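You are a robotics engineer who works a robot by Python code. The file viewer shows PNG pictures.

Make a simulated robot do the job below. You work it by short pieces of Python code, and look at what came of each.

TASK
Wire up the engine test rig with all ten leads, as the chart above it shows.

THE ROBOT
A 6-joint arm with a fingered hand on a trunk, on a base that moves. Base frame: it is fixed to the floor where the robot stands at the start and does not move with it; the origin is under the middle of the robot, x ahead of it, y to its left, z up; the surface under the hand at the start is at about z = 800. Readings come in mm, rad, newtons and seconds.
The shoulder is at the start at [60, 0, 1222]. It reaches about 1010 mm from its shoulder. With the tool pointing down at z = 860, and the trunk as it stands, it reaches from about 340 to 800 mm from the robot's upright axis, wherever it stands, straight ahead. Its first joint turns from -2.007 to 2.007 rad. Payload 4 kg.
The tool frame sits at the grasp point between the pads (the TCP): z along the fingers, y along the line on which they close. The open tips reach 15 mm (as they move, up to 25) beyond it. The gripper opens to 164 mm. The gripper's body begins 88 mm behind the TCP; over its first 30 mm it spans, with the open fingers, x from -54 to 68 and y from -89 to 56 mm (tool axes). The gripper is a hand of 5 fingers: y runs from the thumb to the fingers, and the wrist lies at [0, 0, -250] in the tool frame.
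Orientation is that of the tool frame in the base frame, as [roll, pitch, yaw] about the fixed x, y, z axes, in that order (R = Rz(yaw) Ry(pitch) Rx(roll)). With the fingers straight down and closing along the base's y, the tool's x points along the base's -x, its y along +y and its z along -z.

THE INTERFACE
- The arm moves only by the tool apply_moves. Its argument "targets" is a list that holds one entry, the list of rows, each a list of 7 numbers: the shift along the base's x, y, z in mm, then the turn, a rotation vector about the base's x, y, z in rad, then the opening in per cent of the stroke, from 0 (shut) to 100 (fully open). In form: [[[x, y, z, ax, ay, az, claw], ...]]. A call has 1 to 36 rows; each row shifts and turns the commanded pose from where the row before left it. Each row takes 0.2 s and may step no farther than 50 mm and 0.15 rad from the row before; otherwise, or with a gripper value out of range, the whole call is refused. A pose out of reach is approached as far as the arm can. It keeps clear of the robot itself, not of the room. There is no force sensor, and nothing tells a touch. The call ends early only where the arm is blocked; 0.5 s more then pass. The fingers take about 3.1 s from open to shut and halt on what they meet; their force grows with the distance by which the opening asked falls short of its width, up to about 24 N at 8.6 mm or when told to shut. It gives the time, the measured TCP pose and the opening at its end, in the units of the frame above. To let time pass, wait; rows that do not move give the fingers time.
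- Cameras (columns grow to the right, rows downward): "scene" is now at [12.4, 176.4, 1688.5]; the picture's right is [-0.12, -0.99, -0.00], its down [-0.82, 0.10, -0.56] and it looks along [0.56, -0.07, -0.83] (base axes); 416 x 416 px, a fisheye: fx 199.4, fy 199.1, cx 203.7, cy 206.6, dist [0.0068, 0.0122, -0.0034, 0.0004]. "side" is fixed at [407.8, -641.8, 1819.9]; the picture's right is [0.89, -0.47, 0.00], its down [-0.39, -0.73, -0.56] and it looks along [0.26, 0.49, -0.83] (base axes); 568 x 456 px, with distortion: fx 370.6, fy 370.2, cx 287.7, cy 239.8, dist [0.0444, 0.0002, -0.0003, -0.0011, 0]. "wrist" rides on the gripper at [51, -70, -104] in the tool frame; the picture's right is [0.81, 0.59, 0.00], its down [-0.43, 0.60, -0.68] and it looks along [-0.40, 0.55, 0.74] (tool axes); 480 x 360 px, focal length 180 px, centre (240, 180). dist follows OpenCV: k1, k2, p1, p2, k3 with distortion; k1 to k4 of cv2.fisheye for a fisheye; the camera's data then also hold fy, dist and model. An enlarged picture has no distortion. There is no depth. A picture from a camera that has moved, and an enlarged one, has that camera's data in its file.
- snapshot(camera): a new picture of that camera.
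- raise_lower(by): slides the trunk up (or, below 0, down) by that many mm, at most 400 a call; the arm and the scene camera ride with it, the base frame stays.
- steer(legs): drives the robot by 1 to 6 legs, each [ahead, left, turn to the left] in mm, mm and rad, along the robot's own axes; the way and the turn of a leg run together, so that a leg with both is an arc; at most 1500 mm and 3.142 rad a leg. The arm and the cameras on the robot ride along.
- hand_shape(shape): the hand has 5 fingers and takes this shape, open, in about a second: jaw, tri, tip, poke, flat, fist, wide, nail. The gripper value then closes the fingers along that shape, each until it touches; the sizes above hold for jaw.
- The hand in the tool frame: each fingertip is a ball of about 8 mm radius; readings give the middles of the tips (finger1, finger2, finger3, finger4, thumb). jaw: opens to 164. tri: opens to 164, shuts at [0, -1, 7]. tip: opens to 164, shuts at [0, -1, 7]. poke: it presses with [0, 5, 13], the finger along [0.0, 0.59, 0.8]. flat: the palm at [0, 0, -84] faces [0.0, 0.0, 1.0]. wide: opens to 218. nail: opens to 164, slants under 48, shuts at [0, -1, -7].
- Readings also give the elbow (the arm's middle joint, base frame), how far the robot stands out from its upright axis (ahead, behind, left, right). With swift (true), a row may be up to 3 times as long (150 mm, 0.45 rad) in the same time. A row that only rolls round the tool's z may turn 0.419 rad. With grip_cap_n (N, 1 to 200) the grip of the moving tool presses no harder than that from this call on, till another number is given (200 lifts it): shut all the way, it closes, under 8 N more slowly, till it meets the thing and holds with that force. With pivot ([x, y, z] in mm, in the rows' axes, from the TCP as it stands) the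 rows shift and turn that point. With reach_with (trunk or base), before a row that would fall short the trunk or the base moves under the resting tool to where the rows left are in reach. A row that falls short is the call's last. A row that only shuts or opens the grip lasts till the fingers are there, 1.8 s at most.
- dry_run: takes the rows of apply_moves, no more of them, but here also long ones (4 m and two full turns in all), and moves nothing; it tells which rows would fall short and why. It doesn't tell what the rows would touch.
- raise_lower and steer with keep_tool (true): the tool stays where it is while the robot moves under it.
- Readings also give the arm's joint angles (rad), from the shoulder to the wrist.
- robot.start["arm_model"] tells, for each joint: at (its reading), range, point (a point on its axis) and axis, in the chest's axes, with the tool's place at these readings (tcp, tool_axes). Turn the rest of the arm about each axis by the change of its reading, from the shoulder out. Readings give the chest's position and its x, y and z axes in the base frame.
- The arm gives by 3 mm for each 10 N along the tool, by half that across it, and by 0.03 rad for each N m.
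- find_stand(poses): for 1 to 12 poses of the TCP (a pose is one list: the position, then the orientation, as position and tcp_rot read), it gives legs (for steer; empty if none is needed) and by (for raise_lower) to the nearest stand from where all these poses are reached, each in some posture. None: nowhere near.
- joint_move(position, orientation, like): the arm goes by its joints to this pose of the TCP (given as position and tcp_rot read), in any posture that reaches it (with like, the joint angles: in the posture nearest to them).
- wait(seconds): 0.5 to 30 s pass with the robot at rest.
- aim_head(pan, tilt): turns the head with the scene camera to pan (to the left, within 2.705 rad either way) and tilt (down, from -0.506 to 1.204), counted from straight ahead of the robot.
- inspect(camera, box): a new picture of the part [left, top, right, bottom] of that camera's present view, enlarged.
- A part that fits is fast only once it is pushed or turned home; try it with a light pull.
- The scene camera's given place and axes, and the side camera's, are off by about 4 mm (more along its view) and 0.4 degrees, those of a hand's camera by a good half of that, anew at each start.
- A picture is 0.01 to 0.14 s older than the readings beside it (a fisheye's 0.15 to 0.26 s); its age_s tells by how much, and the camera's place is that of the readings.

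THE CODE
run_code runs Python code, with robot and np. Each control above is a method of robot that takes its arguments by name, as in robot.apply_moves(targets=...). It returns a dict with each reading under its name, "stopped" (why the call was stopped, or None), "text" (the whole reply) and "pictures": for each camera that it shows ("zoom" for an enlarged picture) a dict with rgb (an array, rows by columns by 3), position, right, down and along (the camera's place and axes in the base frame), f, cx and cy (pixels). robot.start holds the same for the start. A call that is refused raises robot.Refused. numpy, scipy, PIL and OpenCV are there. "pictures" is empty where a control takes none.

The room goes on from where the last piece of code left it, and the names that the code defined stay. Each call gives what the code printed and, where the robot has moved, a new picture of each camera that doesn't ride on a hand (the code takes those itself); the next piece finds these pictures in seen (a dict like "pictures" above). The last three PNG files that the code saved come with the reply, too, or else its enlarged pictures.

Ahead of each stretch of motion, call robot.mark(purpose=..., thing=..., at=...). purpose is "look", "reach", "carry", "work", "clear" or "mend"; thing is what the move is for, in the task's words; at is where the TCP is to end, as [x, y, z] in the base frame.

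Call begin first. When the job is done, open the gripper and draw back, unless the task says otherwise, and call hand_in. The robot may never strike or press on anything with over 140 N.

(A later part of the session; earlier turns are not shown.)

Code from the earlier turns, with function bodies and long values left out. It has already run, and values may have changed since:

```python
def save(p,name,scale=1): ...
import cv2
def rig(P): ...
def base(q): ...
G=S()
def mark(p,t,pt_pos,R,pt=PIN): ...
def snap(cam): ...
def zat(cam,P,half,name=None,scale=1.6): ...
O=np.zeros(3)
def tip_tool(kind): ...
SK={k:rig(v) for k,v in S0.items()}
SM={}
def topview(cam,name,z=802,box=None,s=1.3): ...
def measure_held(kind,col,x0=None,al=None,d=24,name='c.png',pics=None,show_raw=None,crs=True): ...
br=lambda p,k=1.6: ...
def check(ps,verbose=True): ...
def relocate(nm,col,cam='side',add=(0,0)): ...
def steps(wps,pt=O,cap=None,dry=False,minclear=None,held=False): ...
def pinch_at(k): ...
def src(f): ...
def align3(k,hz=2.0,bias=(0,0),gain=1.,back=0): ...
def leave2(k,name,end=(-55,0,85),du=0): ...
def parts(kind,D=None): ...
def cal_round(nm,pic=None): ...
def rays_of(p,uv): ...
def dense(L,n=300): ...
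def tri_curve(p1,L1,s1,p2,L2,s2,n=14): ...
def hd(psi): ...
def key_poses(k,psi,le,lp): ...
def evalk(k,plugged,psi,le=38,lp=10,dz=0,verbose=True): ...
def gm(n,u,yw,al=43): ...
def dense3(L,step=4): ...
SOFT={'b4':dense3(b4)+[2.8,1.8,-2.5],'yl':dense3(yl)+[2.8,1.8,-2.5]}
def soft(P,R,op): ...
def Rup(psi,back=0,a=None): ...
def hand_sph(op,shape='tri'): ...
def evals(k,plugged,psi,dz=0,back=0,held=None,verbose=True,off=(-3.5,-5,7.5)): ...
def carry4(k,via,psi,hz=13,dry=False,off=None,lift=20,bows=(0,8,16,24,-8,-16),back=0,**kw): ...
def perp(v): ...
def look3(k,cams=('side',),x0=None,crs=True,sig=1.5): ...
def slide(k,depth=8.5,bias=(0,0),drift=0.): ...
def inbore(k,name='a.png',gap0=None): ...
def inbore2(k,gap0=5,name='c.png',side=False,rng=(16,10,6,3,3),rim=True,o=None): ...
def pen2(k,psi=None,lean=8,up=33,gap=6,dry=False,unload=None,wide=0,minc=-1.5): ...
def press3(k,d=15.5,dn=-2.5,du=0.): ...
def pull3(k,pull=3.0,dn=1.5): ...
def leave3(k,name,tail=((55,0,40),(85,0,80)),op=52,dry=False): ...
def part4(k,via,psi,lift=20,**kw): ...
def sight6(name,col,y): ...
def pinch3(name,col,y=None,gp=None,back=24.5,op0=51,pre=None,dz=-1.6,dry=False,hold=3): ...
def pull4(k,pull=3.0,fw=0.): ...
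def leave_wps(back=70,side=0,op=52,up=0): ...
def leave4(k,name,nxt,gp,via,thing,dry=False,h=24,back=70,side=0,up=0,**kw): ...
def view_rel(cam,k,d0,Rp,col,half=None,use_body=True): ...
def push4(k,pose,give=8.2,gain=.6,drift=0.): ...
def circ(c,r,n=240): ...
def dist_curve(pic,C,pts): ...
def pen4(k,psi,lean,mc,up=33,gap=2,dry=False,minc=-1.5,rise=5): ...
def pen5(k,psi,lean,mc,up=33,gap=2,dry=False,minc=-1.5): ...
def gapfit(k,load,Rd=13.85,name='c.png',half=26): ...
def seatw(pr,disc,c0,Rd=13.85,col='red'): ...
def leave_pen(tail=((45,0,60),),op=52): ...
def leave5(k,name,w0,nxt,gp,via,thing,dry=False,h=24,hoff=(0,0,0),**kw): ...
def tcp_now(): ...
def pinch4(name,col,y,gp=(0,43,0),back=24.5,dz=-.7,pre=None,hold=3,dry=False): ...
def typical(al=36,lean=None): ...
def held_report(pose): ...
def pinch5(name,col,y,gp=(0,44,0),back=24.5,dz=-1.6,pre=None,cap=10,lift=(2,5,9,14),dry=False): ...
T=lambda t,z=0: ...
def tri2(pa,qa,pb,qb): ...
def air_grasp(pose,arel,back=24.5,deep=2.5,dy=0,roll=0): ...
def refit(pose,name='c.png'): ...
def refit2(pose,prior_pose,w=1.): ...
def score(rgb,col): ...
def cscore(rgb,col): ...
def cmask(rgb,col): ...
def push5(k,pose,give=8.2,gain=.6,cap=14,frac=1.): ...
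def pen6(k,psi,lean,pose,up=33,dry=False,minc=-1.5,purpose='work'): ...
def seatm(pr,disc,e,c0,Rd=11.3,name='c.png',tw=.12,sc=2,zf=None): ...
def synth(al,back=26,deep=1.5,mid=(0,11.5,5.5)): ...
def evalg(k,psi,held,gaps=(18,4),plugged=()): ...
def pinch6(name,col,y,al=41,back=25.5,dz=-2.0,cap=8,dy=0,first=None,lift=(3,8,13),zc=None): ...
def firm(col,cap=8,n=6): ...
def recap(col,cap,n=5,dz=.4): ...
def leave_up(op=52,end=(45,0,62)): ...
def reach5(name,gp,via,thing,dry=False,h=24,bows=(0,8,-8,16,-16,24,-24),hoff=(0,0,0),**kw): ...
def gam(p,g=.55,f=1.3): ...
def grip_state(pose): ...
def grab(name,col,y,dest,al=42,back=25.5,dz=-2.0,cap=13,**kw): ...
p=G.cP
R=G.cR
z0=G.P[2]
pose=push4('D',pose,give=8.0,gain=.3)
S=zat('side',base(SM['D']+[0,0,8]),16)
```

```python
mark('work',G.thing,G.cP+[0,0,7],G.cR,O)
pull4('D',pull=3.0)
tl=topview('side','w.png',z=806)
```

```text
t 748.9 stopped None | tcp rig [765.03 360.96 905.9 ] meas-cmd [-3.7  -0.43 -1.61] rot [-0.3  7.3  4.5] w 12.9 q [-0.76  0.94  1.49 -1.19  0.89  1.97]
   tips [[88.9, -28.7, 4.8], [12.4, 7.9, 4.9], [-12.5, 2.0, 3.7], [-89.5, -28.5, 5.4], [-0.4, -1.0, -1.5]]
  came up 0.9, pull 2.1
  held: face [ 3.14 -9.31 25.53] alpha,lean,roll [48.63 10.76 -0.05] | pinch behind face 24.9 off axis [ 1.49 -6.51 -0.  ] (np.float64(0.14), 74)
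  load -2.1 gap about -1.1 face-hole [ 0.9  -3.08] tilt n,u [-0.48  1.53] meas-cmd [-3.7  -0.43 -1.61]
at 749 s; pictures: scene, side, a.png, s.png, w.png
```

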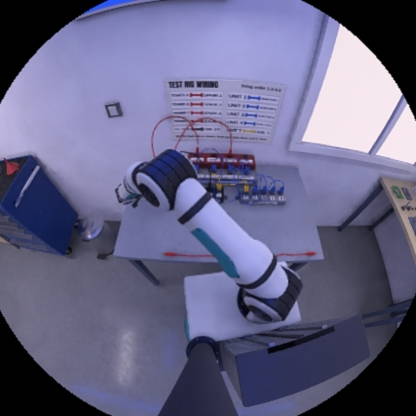

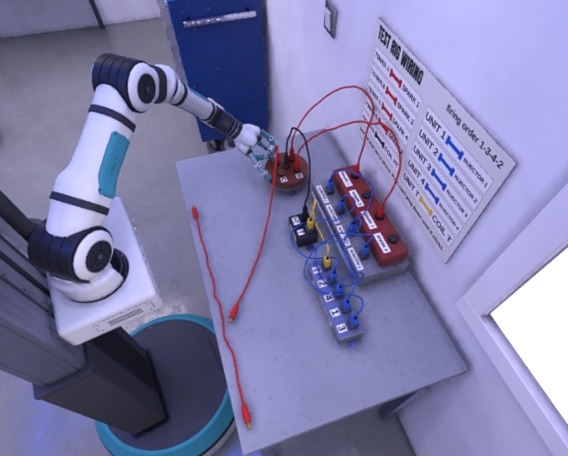

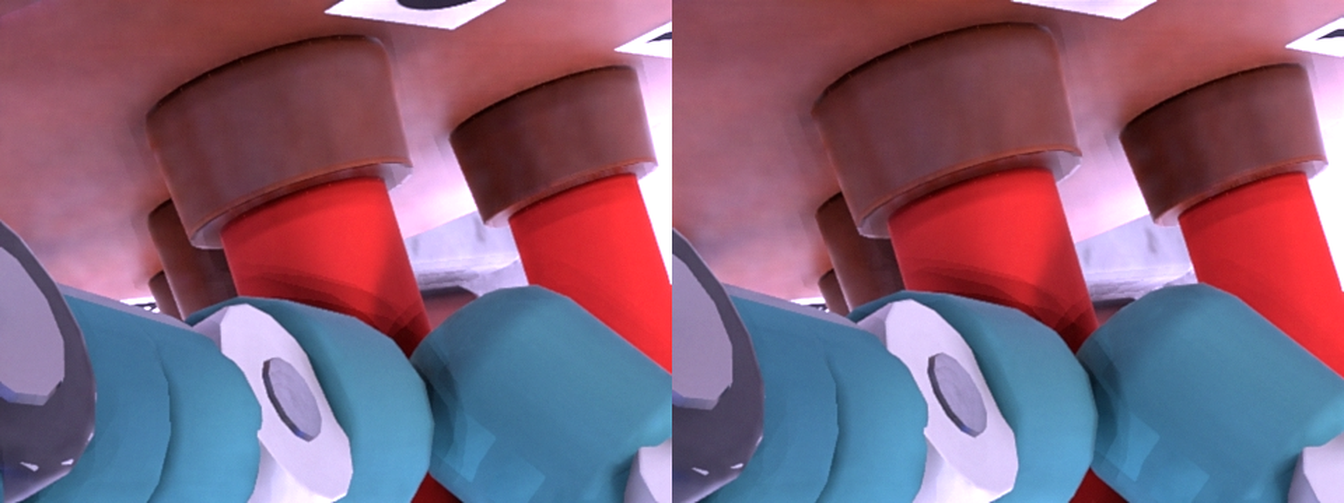

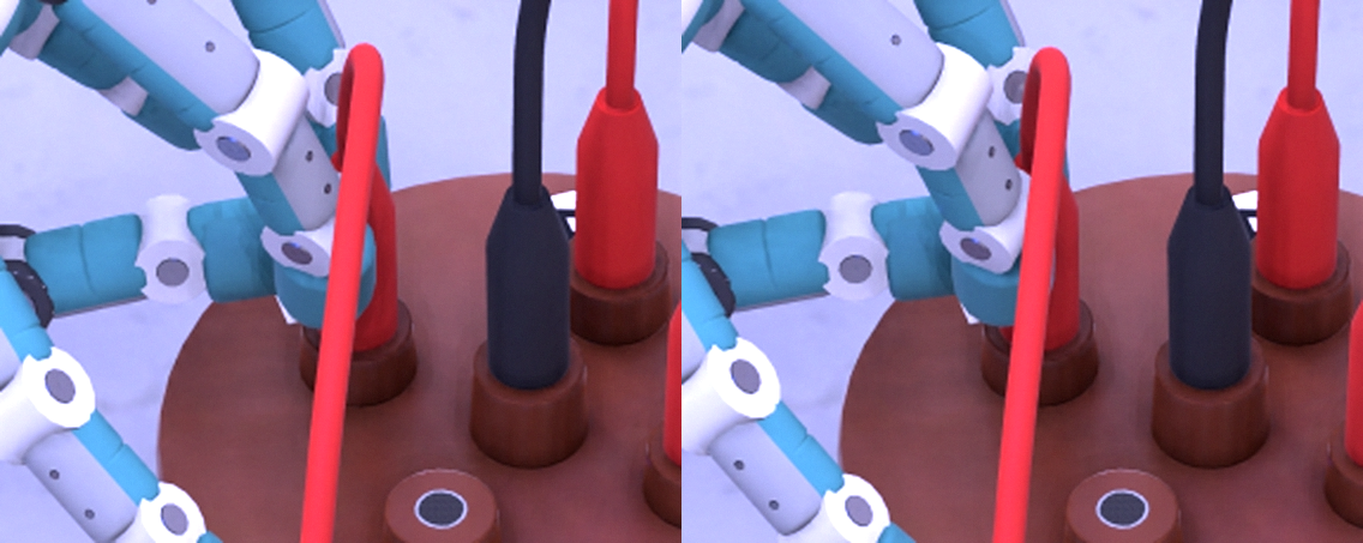

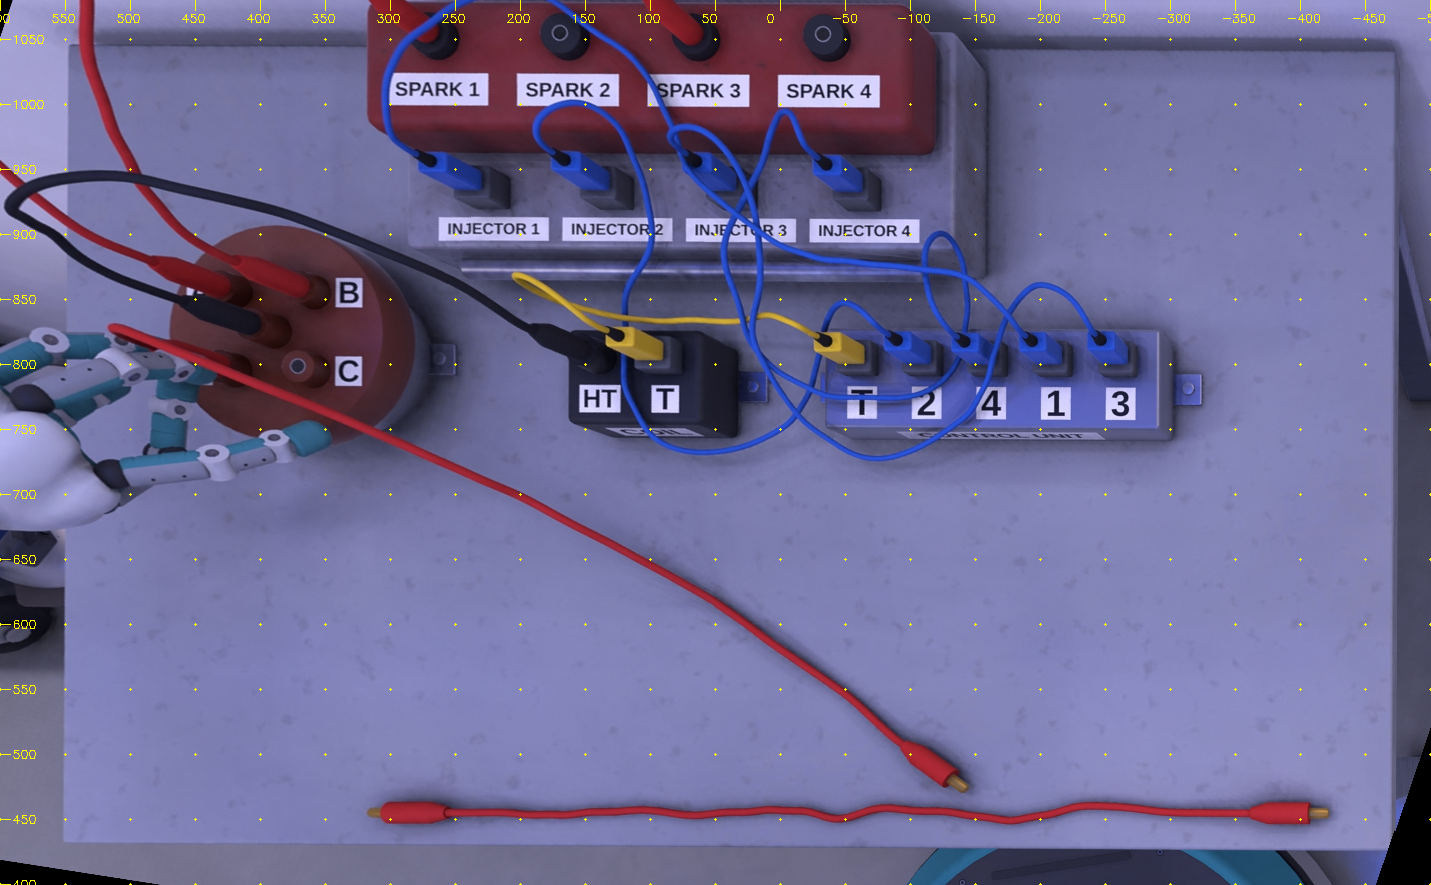

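```python
G.lying['r3R']=(481,-131,np.radians(-126),'round'); y=relocate('r3R','red',add=(2.6,1))
dzs=(-50,0,50,100)
n,u,yw,_=G.lying['r3R']
for al in (42,46): gm(n,u,np.degrees(yw),al)
ps=leave5('D','r3L',leave_wps(72),'r3R',(0,42,0),[((640,290,1010),.2),((560,80,990),.62),((500,-95,890),.97)],G.thing,dry=True)
print(np.round(check(ps),2))
```

```text
plug [ 479.4  -134.02  809.1 ] yaw deg -125.9 res 0.07 n 84
(np.float64(482.0032628611475), np.float64(-133.02176723325678), np.float64(-125.92003149855897), 42) 0.32(1.02) 0.38(0.95) 0.46(0.90) 0.55(0.86)
(np.float64(482.0032628611475), np.float64(-133.02176723325678), np.float64(-125.92003149855897), 46) 0.28(0.96) 0.34(0.88) 0.41(0.82) 0.50(0.78)
  near: {'f3-plugD': (-1.2, 0), 'th-D': (0.5, 0), 'f2-plugD': (0.8, 0), 'f3-bootD': (1.8, 0), 'th-plugD': (2.1, 0), 'f2-bootD': (4.1, 0), 'th-bootD': (5.4, 0)}
  rows 24 q end [-0.03  0.73  2.21 -0.66  0.99 -0.16] min|J6| 0.86 max step 0.19
  bow 0 margin [0.32 0.86 0.19] soft []
  not run
  rows 24 q end [-0.03  0.73  2.21 -0.66  0.99 -0.16] min|J6| 0.86 max step 0.19
[[-0.75  0.95  1.47 -1.19  0.9   1.98]
 [-0.75  0.95  1.47 -1.2   0.9   1.98]
 [-0.75  0.95  1.47 -1.19  0.9   1.97]
 [-0.76  0.94  1.47 -1.19  0.9   1.97]
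 [-0.77  0.92  1.49 -1.18  0.91  1.97]
 [-0.83  0.85  1.53 -1.13  0.96  1.95]
 [-0.84  0.76  1.61 -1.05  0.95  1.86]
 [-0.83  0.63  1.73 -0.96  0.92  1.71]
 [-0.8   0.51  1.86 -0.86  0.89  1.55]
 [-0.77  0.42  1.94 -0.77  0.87  1.39]
 [-0.72  0.37  2.01 -0.67  0.86  1.21]
 [-0.67  0.32  2.06 -0.58  0.86  1.02]
 [-0.61  0.28  2.11 -0.5   0.87  0.83]
 [-0.55  0.26  2.14 -0.44  0.9   0.66]
 [-0.48  0.25  2.17 -0.39  0.93  0.49]
 [-0.42  0.25  2.19 -0.37  0.97  0.34]
 [-0.36  0.27  2.21 -0.36  1.    0.21]
 [-0.3   0.3   2.23 -0.37  1.02  0.09]
 [-0.24  0.36  2.25 -0.41  1.03 -0.  ]
 [-0.18  0.44  2.25 -0.45  1.03 -0.08]
 [-0.13  0.53  2.24 -0.51  1.03 -0.14]
 [-0.08  0.63  2.22 -0.58  1.03 -0.18]
 [-0.05  0.7   2.22 -0.64  1.   -0.17]
 [-0.03  0.73  2.21 -0.66  0.99 -0.16]]
at 749 s; pictures: c.png
```

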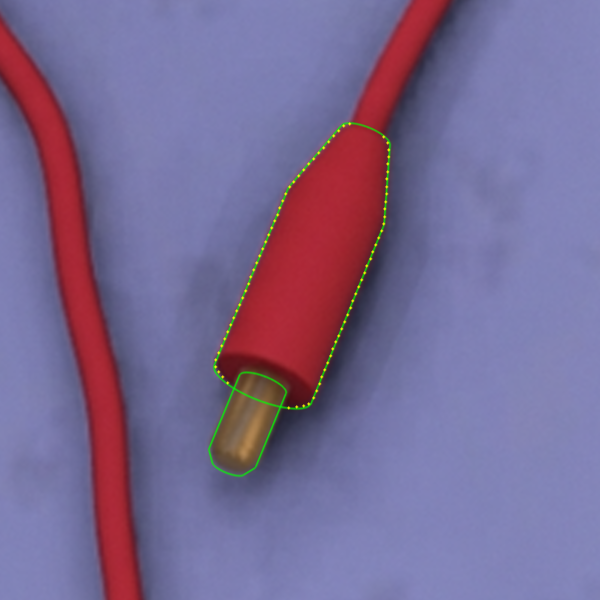

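```python
leave5('D','r3L',leave_wps(72),'r3R',(0,42,0),[((640,290,1010),.2),((560,80,990),.62),((500,-95,890),.97)],G.thing)
n,u,yw,_=G.lying['r3R']; y,pitch=sight6('r3R','red',np.array([n,u,808.5,yw])); G.y=y
s=snap('wrist'); save(br(s,1.2),'w.png',2)
S=zat('side',base([800,300,920]),70); save(br(S,1.3),'s.png',1.4)
```

```text
near: {'f3-plugD': (-1.2, 0), 'th-D': (0.5, 0), 'f2-plugD': (0.8, 0), 'f3-bootD': (1.8, 0), 'th-plugD': (2.1, 0), 'f2-bootD': (4.1, 0), 'th-bootD': (5.4, 0)}
  rows 24 q end [-0.03  0.73  2.21 -0.66  0.99 -0.16] min|J6| 0.86 max step 0.19
  bow 0 margin [0.32 0.86 0.19] soft []
t 755.0 stopped None | tcp rig [ 484.44 -125.67  859.4 ] meas-cmd [-4.35 -2.02  2.58] rot [-5.4  7.6 -3. ] w 51.9 q [-0.03  0.72  2.23 -0.66  0.99 -0.16]
   tips [[111.3, -35.5, -9.3], [20.1, 28.8, 6.6], [-20.2, 28.3, 7.1], [-112.8, -35.6, -11.4], [0.4, -34.4, 6.6]]
  face [ 487.27 -129.97  810.05] yaw -124.8 pitch 4.3 axis height at the pinch 808.2 (np.float64(0.16), 230)
at 755 s; pictures: scene, side, c.png, w.png, s.png
```

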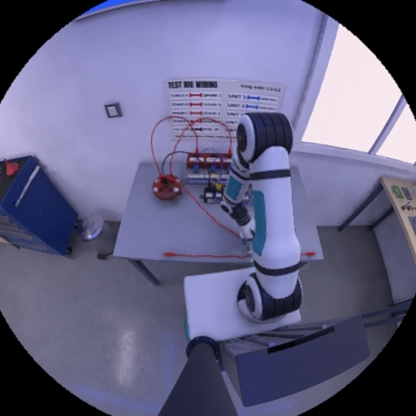

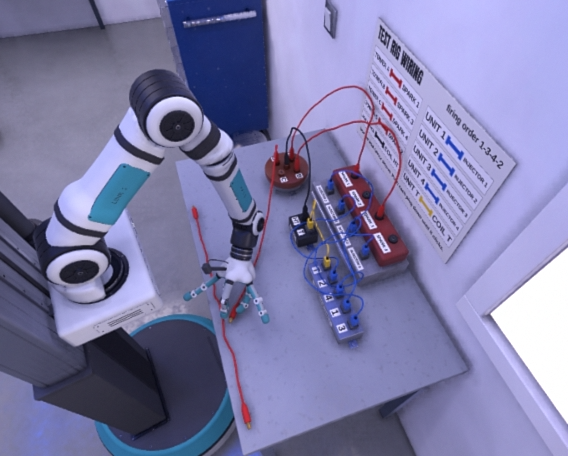

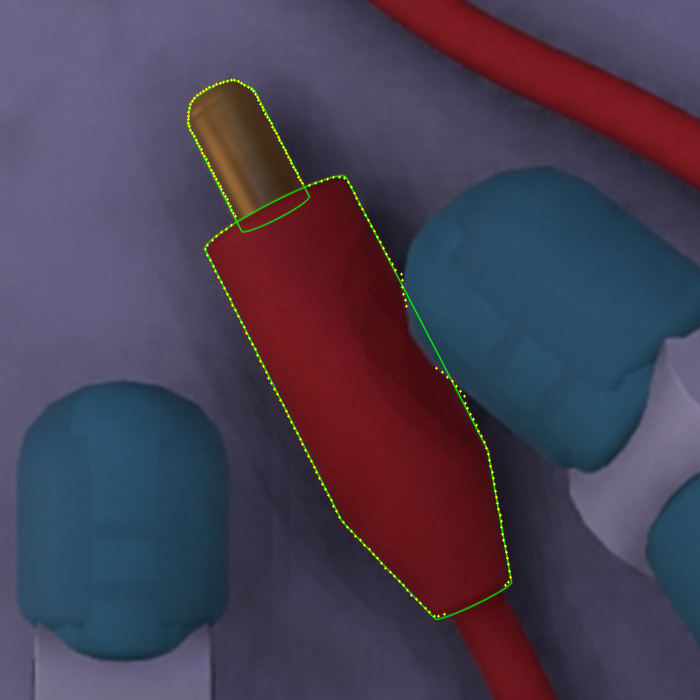

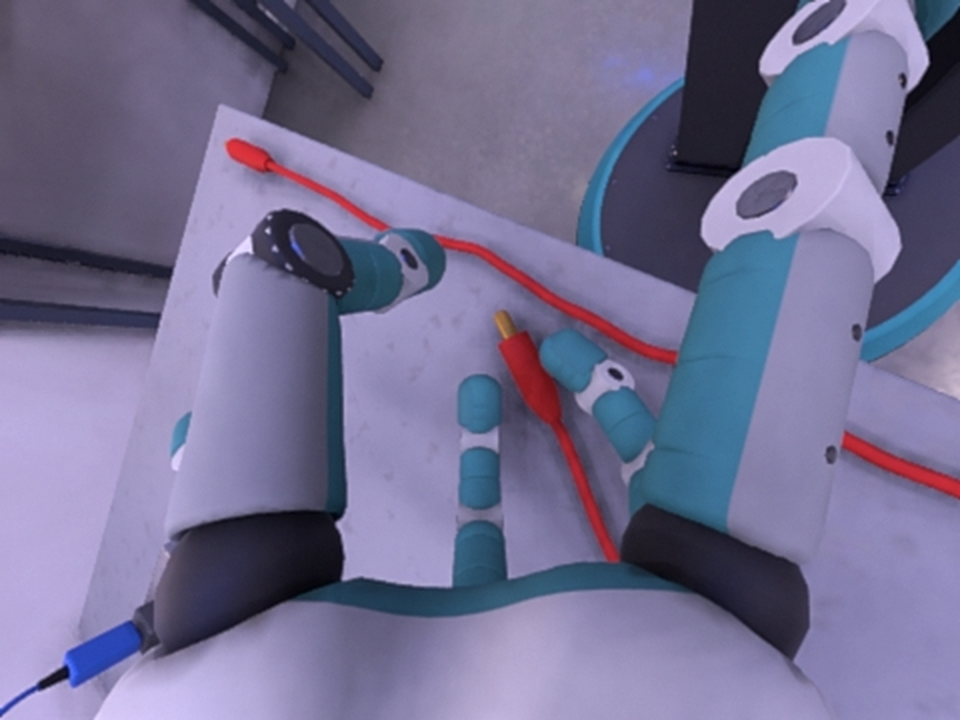

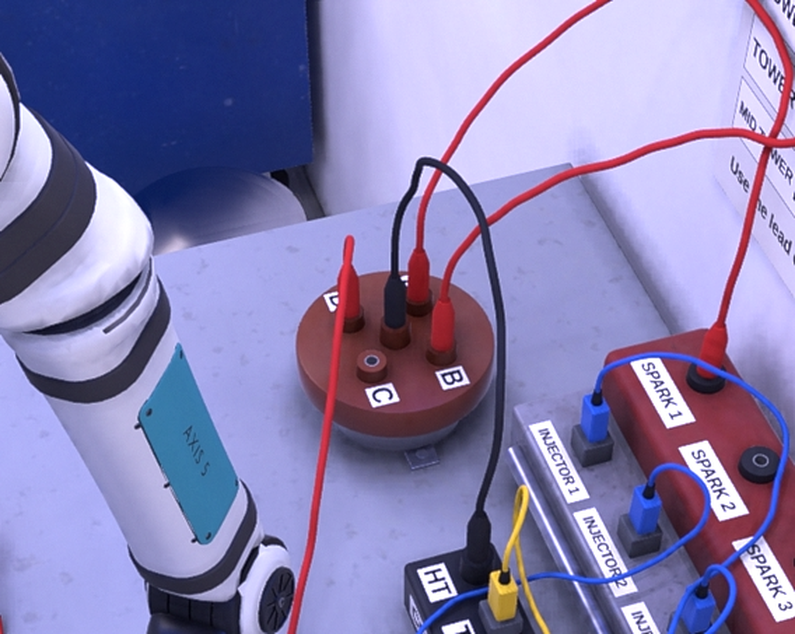

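```python
def recap2(col,op=17,cap=16,n=5,dz=1.8):
    p=G.cP; R=G.cR; steps([(p+[0,0,dz*(i+1)],R,op) for i in range(n)],pt=O,cap=cap); pose=measure_held('round',col,x0=G.hx,show_raw='a.png'); held_report(pose); return pose
def grab(name,col,y,dest,al=42,back=25.5,dz=-2.0,op=17,cap=16,**kw):
    pose=pinch6(name,col,y,al=al,back=back,dz=dz,cap=8,**kw); b,x,o,d=grip_state(pose)
    if not(23<b<30 and abs(x)<2 and 0<o<6 and 28<G.hx[3]<51 and abs(G.hx[4])<5 and G.fitres[0]<.6): print('  CHECK GRIP'); return pose
    mark('carry',G.thing,base(SK[dest])+[0,0,25],G.cR,O); return recap2(col,op,cap)
pose=grab('r3R','red',y,'S2',al=41,zc=808.0,dz=-2.6)
```

```text
near: {'f3-table': (-3.8, 4), 'f2-table': (-3.8, 4)}
t 762.5 stopped None | tcp rig [ 494.81 -116.87  839.5 ] meas-cmd [-2.75 -1.72  1.85] rot [-2.1  6.4  0.2] w 31.1 q [-0.07  0.8   2.17 -0.66  0.99 -0.14]
   tips [[89.2, -29.0, 4.7], [15.0, 14.4, 4.9], [-13.9, 13.0, 4.8], [-88.5, -29.7, 5.4], [0.5, -15.9, 1.7]]
  held: face [ 1.21 -6.66 22.06] alpha,lean,roll [49.37  0.85  0.03] | pinch behind face 26.7 off axis [-0.26  0.2  -0.  ] (np.float64(0.11), 242)
  face [ 484.52 -131.74  828.32] tips in plug [array([ 14.2,   0.7, -26.9]), array([-14.7,  -0.3, -26.4]), array([ -0.6, -21.5,  -6.3])]
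t 764.0 stopped None | tcp rig [ 493.87 -117.32  848.1 ] meas-cmd [-3.7  -2.17  1.45] rot [-1.   8.   0.2] w 25.8 q [-0.06  0.77  2.18 -0.65  1.   -0.15]
   tips [[89.2, -29.0, 4.7], [14.2, 9.0, 2.5], [-13.2, 7.9, 3.2], [-88.5, -29.7, 5.4], [-0.2, -6.8, -0.9]]
  held: face [  0.8  -12.02  20.68] alpha,lean,roll [50.25  0.27 -0.07] | pinch behind face 27.1 off axis [-0.17 -0.62 -0.  ] (np.float64(0.09), 252)
  face [ 483.47 -133.99  842.28] tips in plug [array([ 13.5,  -0.5, -27.7]), array([-13.9,  -0.7, -26.6]), array([ -0.9, -13.3, -17.8])]
at 764 s; pictures: scene, side, a.png, c.png
```

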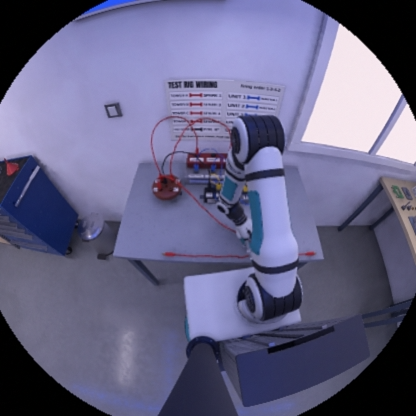

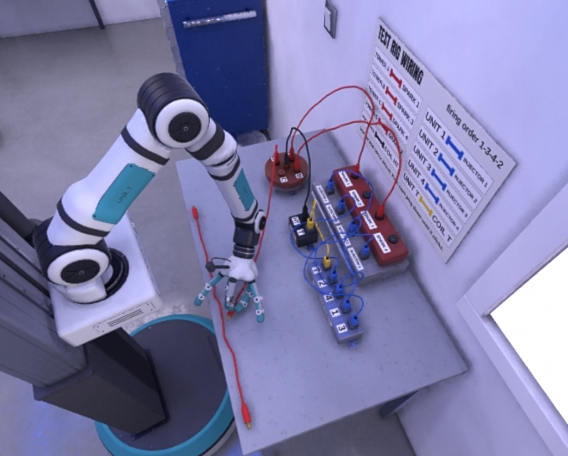

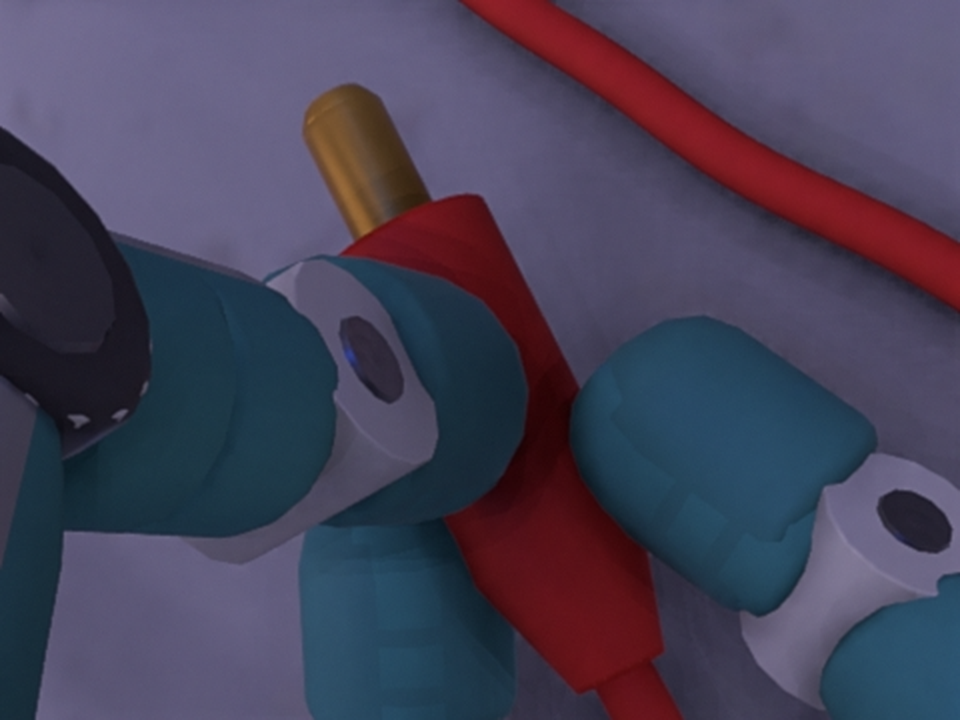

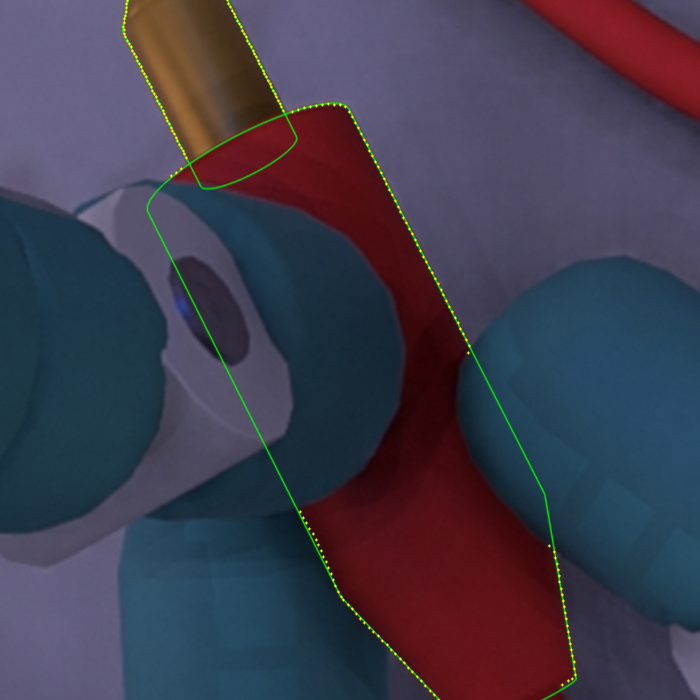

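```python
print(SOFT.keys()); print(SOFT['b4'][::max(1,len(SOFT['b4'])//25)].round(0))
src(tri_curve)
for psi in (-4,0,4):
    for g in (18,10,4,0): print(g,end=' '); evalg('S2',psi,G.held,gaps=(g,))
for dz in (0,-100,-140,-170,-200): evals('S2',[],0,dz=dz)
S=zat('side',base([980,90,940]),55); save(br(S,1.3),'s.png',1.4)
S=robot.inspect(camera='scene',box=[180,140,250,195])['pictures']['zoom']; save(br(S,1.3),'w.png',1.6)
```

```text
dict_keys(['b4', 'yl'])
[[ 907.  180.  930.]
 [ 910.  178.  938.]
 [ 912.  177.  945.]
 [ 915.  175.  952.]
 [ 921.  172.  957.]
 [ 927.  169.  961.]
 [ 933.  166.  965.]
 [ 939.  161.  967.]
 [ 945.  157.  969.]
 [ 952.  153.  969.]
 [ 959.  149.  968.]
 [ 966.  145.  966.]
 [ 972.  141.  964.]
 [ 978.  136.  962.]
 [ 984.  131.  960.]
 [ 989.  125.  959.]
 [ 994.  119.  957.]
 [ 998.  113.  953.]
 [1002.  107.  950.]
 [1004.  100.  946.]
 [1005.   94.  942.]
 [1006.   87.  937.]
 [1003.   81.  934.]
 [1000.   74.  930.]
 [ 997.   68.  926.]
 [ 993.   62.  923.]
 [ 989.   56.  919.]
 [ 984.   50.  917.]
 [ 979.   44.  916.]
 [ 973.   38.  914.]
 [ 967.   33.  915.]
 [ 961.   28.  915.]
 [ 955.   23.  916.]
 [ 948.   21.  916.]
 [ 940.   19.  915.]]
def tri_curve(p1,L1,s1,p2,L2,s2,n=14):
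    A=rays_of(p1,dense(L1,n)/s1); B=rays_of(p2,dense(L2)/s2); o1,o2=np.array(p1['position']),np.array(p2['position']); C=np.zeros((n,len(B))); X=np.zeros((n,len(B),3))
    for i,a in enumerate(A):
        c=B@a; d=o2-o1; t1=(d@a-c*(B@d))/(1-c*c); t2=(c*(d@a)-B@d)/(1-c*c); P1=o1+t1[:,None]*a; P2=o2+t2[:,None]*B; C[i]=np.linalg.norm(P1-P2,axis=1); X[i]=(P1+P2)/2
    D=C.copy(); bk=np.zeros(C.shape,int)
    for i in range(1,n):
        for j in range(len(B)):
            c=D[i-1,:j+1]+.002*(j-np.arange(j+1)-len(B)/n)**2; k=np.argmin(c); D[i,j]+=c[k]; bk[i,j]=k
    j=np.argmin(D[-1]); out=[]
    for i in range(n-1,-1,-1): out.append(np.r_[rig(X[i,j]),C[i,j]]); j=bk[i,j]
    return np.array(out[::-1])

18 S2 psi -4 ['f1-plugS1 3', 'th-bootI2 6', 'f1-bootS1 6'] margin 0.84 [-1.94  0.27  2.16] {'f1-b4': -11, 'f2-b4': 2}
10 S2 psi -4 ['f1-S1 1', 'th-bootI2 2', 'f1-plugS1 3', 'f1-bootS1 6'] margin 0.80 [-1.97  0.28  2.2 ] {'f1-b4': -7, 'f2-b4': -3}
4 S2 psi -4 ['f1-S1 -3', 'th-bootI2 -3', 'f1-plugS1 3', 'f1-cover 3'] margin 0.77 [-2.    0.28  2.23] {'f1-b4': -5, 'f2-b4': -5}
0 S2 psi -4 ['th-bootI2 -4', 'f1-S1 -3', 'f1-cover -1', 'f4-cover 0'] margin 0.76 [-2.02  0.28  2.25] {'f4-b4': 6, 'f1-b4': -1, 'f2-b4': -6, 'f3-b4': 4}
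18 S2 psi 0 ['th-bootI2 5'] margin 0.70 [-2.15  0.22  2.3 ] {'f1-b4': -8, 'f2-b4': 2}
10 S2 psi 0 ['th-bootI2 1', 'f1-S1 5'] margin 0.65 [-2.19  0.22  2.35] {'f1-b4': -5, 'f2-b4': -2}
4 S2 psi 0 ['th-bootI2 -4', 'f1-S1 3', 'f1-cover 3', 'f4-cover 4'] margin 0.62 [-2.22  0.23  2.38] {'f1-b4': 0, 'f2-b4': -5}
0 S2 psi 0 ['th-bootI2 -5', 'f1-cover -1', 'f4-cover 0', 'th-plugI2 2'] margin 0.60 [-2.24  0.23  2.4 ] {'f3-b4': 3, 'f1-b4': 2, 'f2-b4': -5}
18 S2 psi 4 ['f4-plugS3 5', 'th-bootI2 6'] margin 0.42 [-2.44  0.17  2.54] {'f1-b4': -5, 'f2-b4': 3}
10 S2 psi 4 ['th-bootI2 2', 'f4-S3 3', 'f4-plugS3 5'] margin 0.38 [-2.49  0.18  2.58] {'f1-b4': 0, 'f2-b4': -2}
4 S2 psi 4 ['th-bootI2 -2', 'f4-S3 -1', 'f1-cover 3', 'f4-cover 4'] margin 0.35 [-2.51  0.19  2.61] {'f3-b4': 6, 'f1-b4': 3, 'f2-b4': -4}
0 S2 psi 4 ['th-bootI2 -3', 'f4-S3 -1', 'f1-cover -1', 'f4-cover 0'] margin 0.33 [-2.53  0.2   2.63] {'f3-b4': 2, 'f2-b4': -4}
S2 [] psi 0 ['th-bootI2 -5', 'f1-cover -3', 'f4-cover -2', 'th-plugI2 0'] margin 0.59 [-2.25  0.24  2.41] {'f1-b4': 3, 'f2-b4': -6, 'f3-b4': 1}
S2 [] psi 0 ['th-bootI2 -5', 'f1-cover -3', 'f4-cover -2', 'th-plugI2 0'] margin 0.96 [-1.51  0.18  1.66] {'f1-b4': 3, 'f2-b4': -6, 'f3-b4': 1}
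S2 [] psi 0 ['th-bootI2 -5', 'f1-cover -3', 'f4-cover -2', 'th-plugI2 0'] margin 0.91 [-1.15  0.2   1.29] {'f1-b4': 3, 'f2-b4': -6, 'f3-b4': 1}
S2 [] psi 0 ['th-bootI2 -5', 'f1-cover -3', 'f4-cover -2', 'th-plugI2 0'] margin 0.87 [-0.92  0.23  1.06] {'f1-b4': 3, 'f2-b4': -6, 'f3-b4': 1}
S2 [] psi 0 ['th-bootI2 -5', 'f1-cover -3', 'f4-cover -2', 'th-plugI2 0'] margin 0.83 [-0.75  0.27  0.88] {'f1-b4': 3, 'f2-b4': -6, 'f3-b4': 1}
at 764 s; pictures: s.png, w.png
```

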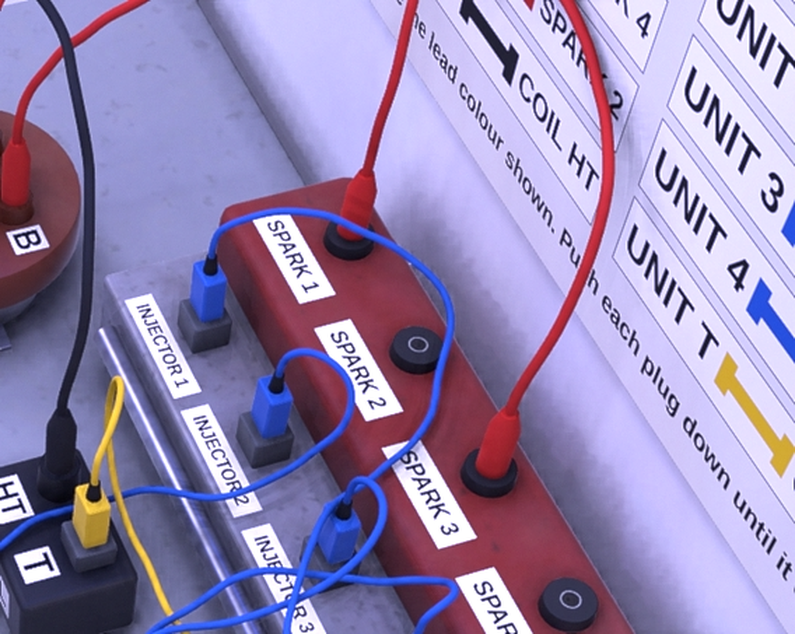

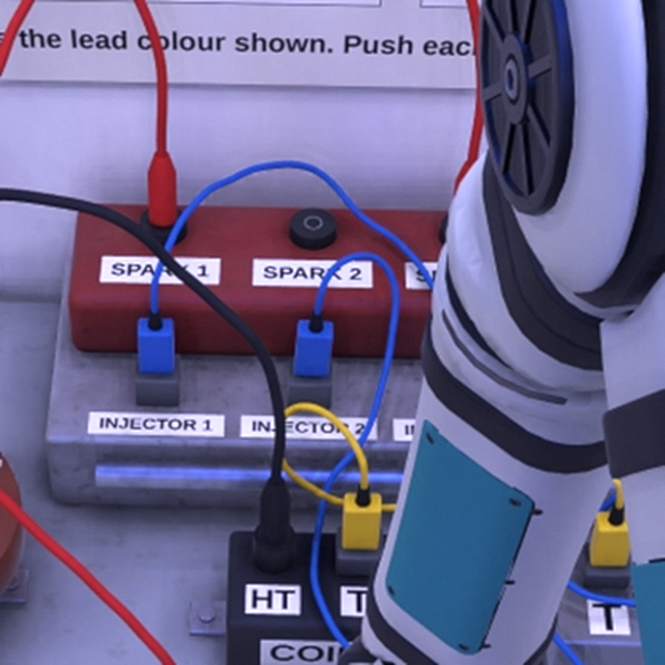

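```python
p1=zat('side',base([980,90,940]),55); p2=robot.inspect(camera='scene',box=[180,140,250,195])['pictures']['zoom']
L1=np.array([(213,255),(225,225),(260,213),(320,215),(370,232),(410,255),(440,285),(451,320),(443,360),(434,410),(410,450),(375,472)],float)
L2=np.array([(155,312),(160,270),(175,230),(210,187),(250,168),(290,164),(320,175),(350,205),(385,232),(410,255),(432,288)],float)
C=tri_curve(p1,L1,1.4,p2,L2,1.6,n=18); print(C.round(0))
print(tri_curve(p1,np.array([(417,345),(417.1,345.1)]),1.4,p2,np.array([(313,222),(313.1,222.1)]),1.6,n=2).round(1), SM['S2'])
```

```text
[[ 910.  182.  923.    0.]
 [ 913.  179.  947.    0.]
 [ 924.  174.  958.    0.]
 [ 937.  166.  964.    0.]
 [ 950.  158.  967.    0.]
 [ 965.  153.  962.    0.]
 [ 982.  150.  951.    2.]
 [ 995.  143.  944.    1.]
 [1005.  130.  943.    0.]
 [1009.  114.  942.    0.]
 [1011.   99.  937.    0.]
 [1009.   85.  930.    0.]
 [1002.   73.  922.    0.]
 [ 993.   60.  916.    0.]
 [ 985.   47.  911.    0.]
 [ 970.   35.  909.    0.]
 [ 956.   27.  907.    0.]
 [ 940.   22.  909.    5.]]
[[996.9  93.1 910.4   0.9]
 [997.   93.  910.3   0.9]] [997.   93.4 910.3]
at 764 s; pictures: 3206_zoom.png, 3207_zoom.png
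```

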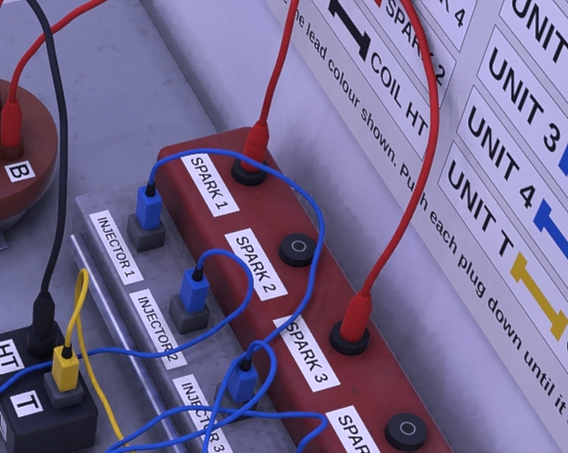

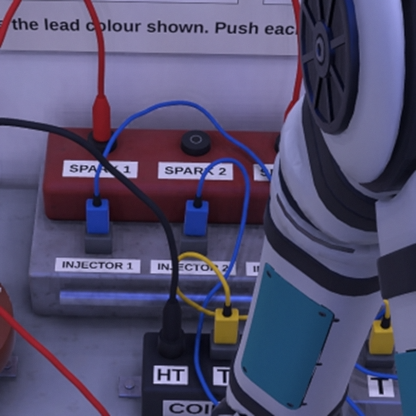

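```python
p1=robot.inspect(camera='side',box=[255,70,425,230])['pictures']['zoom']; p2=robot.inspect(camera='scene',box=[140,105,250,205])['pictures']['zoom']
def gridded(p,s):
    im=cv2.resize(br(p,1.2),None,fx=s,fy=s,interpolation=cv2.INTER_CUBIC)
    for x in range(0,im.shape[1],100):
        cv2.putText(im,str(x),(x,12),0,.4,(255,255,0),1)
        for y_ in range(0,im.shape[0],100): cv2.circle(im,(x,y_),1,(255,255,0),-1)
    for y_ in range(0,im.shape[0],100): cv2.putText(im,str(y_),(0,y_+12),0,.4,(255,255,0),1)
    return im
save(gridded(p1,2),'s.png'); save(gridded(p2,2),'w.png')
```

```text
at 764 s; pictures: s.png, w.png
```

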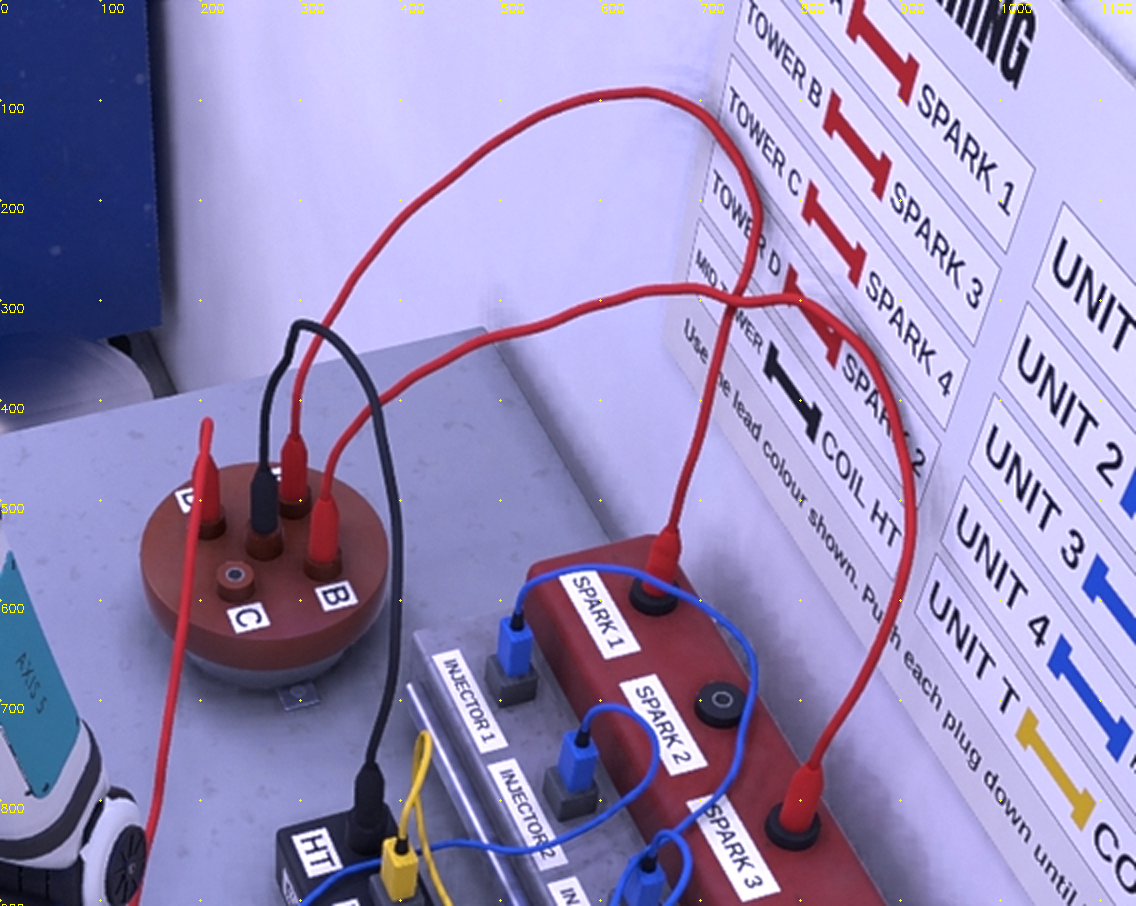

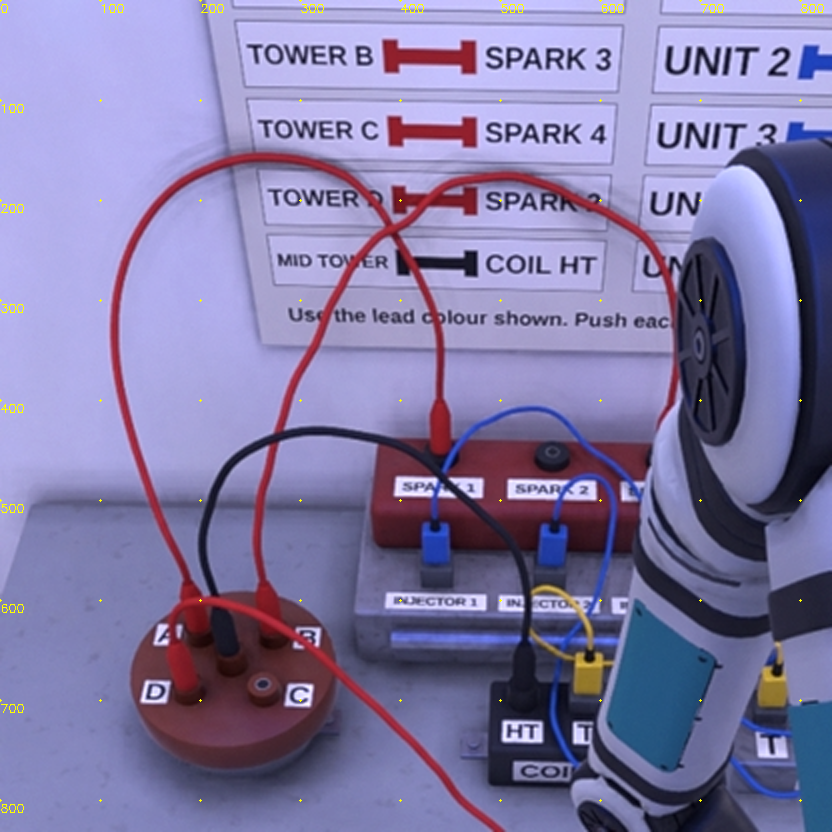

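```python
Cr=tri_curve(p1,np.array([(326,495),(335,450),(365,412),(420,370),(480,340),(545,324),(600,302),(680,288),(740,300),(800,300),(850,340),(890,410),(908,490),(903,580),(868,670),(815,762)],float),2,p2,np.array([(264,580),(259,530),(270,460),(295,380),(325,315),(360,255),(400,223),(440,187),(500,176),(570,193),(640,230),(668,285),(677,350),(668,410)],float),2,n=18); print(Cr.round(0))
Ck=tri_curve(p1,np.array([(264,465),(265,410),(285,360),(300,325),(335,340),(370,390),(390,470),(397,570),(392,660),(372,760)],float),2,p2,np.array([(215,595),(203,550),(212,490),(250,448),(310,431),(380,440),(440,470),(495,515),(523,570),(526,640)],float),2,n=14); print(Ck.round(0))
def dens3(C,n=4): return np.vstack([np.linspace(C[i,:3],C[i+1,:3],n,endpoint=False) for i in range(len(C)-1)])
SOFT['r2']=dens3(Cr); SOFT['blk']=dens3(Ck); SOFT['b4']=dens3(C)
via=[((545,-135,945),.22),((660,-95,1070),.58),((850,10,1104),.88)]
ps=carry4('S2',via,0,hz=170+13,off=(-2.2,-3.5,6.9),lift=15,back=-3,dry=True,wmax=.1)
print(np.round(G.qs,2))
for dz in range(0,180,20): print(dz,soft(ps[-1][0]-[0,0,dz],ps[-1][1],17))
```

```text
[[ 836.  305.  926.    0.]
 [ 846.  303.  970.    0.]
 [ 869.  294. 1003.    0.]
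 [ 895.  283. 1030.    0.]
 [ 924.  271. 1048.    0.]
 [ 953.  260. 1060.    0.]
 [ 978.  241. 1081.    0.]
 [ 994.  208. 1107.    0.]
 [1026.  197. 1101.    0.]
 [1053.  182. 1100.    0.]
 [1054.  136. 1109.    0.]
 [1057.  104. 1099.    0.]
 [1049.   70. 1090.    0.]
 [1037.   39. 1081.    0.]
 [1031.   22. 1057.    0.]
 [1019.   10. 1031.    1.]
 [1006.    3. 1001.    0.]
 [ 999.    4.  957.    1.]]
[[ 807.  334.  934.    4.]
 [ 808.  336.  967.    0.]
 [ 815.  329. 1004.    0.]
 [ 813.  295. 1062.    0.]
 [ 833.  286. 1053.    0.]
 [ 832.  241. 1063.    0.]
 [ 827.  207. 1062.    0.]
 [ 826.  186. 1049.    0.]
 [ 820.  164. 1038.    0.]
 [ 816.  145. 1022.    0.]
 [ 809.  130. 1005.    0.]
 [ 804.  119.  981.    0.]
 [ 798.  114.  951.    0.]
 [ 794.  112.  916.    1.]]
  bow 0 margin 0.28 min|J6| 0.22 step 0.20
  rows 24 q end [-0.09  0.53  1.59 -1.05  0.22  1.18] min|J6| 0.22 max step 0.2
  soft []
  not run
[[-0.06  0.7   2.21 -0.64  0.99 -0.16]
 [-0.04  0.59  2.26 -0.62  0.98 -0.17]
 [-0.01  0.49  2.26 -0.59  0.97 -0.2 ]
 [ 0.02  0.41  2.25 -0.55  0.96 -0.23]
 [ 0.04  0.35  2.23 -0.52  0.95 -0.25]
 [ 0.07  0.27  2.23 -0.48  0.93 -0.27]
 [ 0.09  0.2   2.23 -0.44  0.92 -0.29]
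 [ 0.11  0.13  2.22 -0.39  0.9  -0.3 ]
 [ 0.12  0.08  2.22 -0.35  0.88 -0.31]
 [ 0.14  0.03  2.21 -0.3   0.85 -0.32]
 [ 0.15 -0.01  2.2  -0.26  0.82 -0.31]
 [ 0.15 -0.03  2.19 -0.22  0.77 -0.3 ]
 [ 0.16 -0.04  2.18 -0.18  0.71 -0.27]
 [ 0.15 -0.03  2.16 -0.16  0.64 -0.23]
 [ 0.12  0.    2.12 -0.15  0.57 -0.16]
 [ 0.09  0.04  2.09 -0.16  0.49 -0.07]
 [ 0.06  0.09  2.04 -0.2   0.41  0.04]
 [ 0.03  0.14  2.   -0.29  0.33  0.2 ]
 [ 0.01  0.21  1.94 -0.43  0.27  0.4 ]
 [-0.03  0.31  1.82 -0.56  0.26  0.58]
 [-0.06  0.42  1.69 -0.68  0.26  0.74]
 [-0.08  0.5   1.59 -0.81  0.25  0.91]
 [-0.09  0.52  1.58 -0.95  0.24  1.08]
 [-0.09  0.53  1.59 -1.05  0.22  1.18]]
0 {}
20 {}
40 {}
60 {}
80 {}
100 {}
120 {}
140 {}
160 {'f1-b4': -3}
at 764 s; pictures: none, as the robot has not moved
```

```python
via=[((545,-135,945),.22),((660,-95,1080),.58),((850,10,1128),.88)]
carry4('S2',via,0,hz=200+14,off=(-2.2,-3.5,6.9),lift=15,back=-3,wmax=.1)
pose=measure_held('round','red',x0=G.hx,name='c.png',crs=True); held_report(pose)
print('tip',rig(G.cP+G.cR@tip_tool('round')),'tilt',np.degrees(np.arcsin(rig(pose[1][:,2])[:2])))
s=snap('wrist'); save(br(s,1.2),'w.png',2)
S=robot.inspect(camera='side',box=[255,60,435,240])['pictures']['zoom']; save(br(S,1.2),'s.png',1.8)
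```

```text
bow 0 margin 0.26 min|J6| 0.26 step 0.16
  rows 24 q end [-0.09  0.49  1.56 -0.84  0.26  0.97] min|J6| 0.26 max step 0.16
  soft []
  rows 24 q end [-0.09  0.49  1.56 -0.84  0.26  0.97] min|J6| 0.26 max step 0.16
t 770.0 stopped None | tcp rig [ 982.42   89.   1169.3 ] meas-cmd [-2.23 -0.2   1.31] rot [4.7 2.9 5.1] w 26.3 q [-0.08  0.47  1.58 -0.81  0.25  0.93]
   tips [[89.2, -29.0, 4.7], [14.2, 9.0, 2.5], [-13.2, 7.9, 3.2], [-88.5, -29.7, 5.4], [0.1, -7.0, -2.1]]
  held: face [  0.71 -11.35  21.12] alpha,lean,roll [50.57  0.66 -0.17] | pinch behind face 26.9 off axis [ 0.1  -1.53  0.  ] (np.float64(0.14), 246)
  face [ 994.71   89.97 1146.23] tips in plug [array([ 13.8,  -1.4, -27.4]), array([-13.6,  -1.7, -26.4]), array([ -0.4, -15.2, -18.1])]
tip [ 995.47   89.92 1131.47] tilt [2.52 0.67]
at 770 s; pictures: scene, side, c.png, w.png, s.png
```

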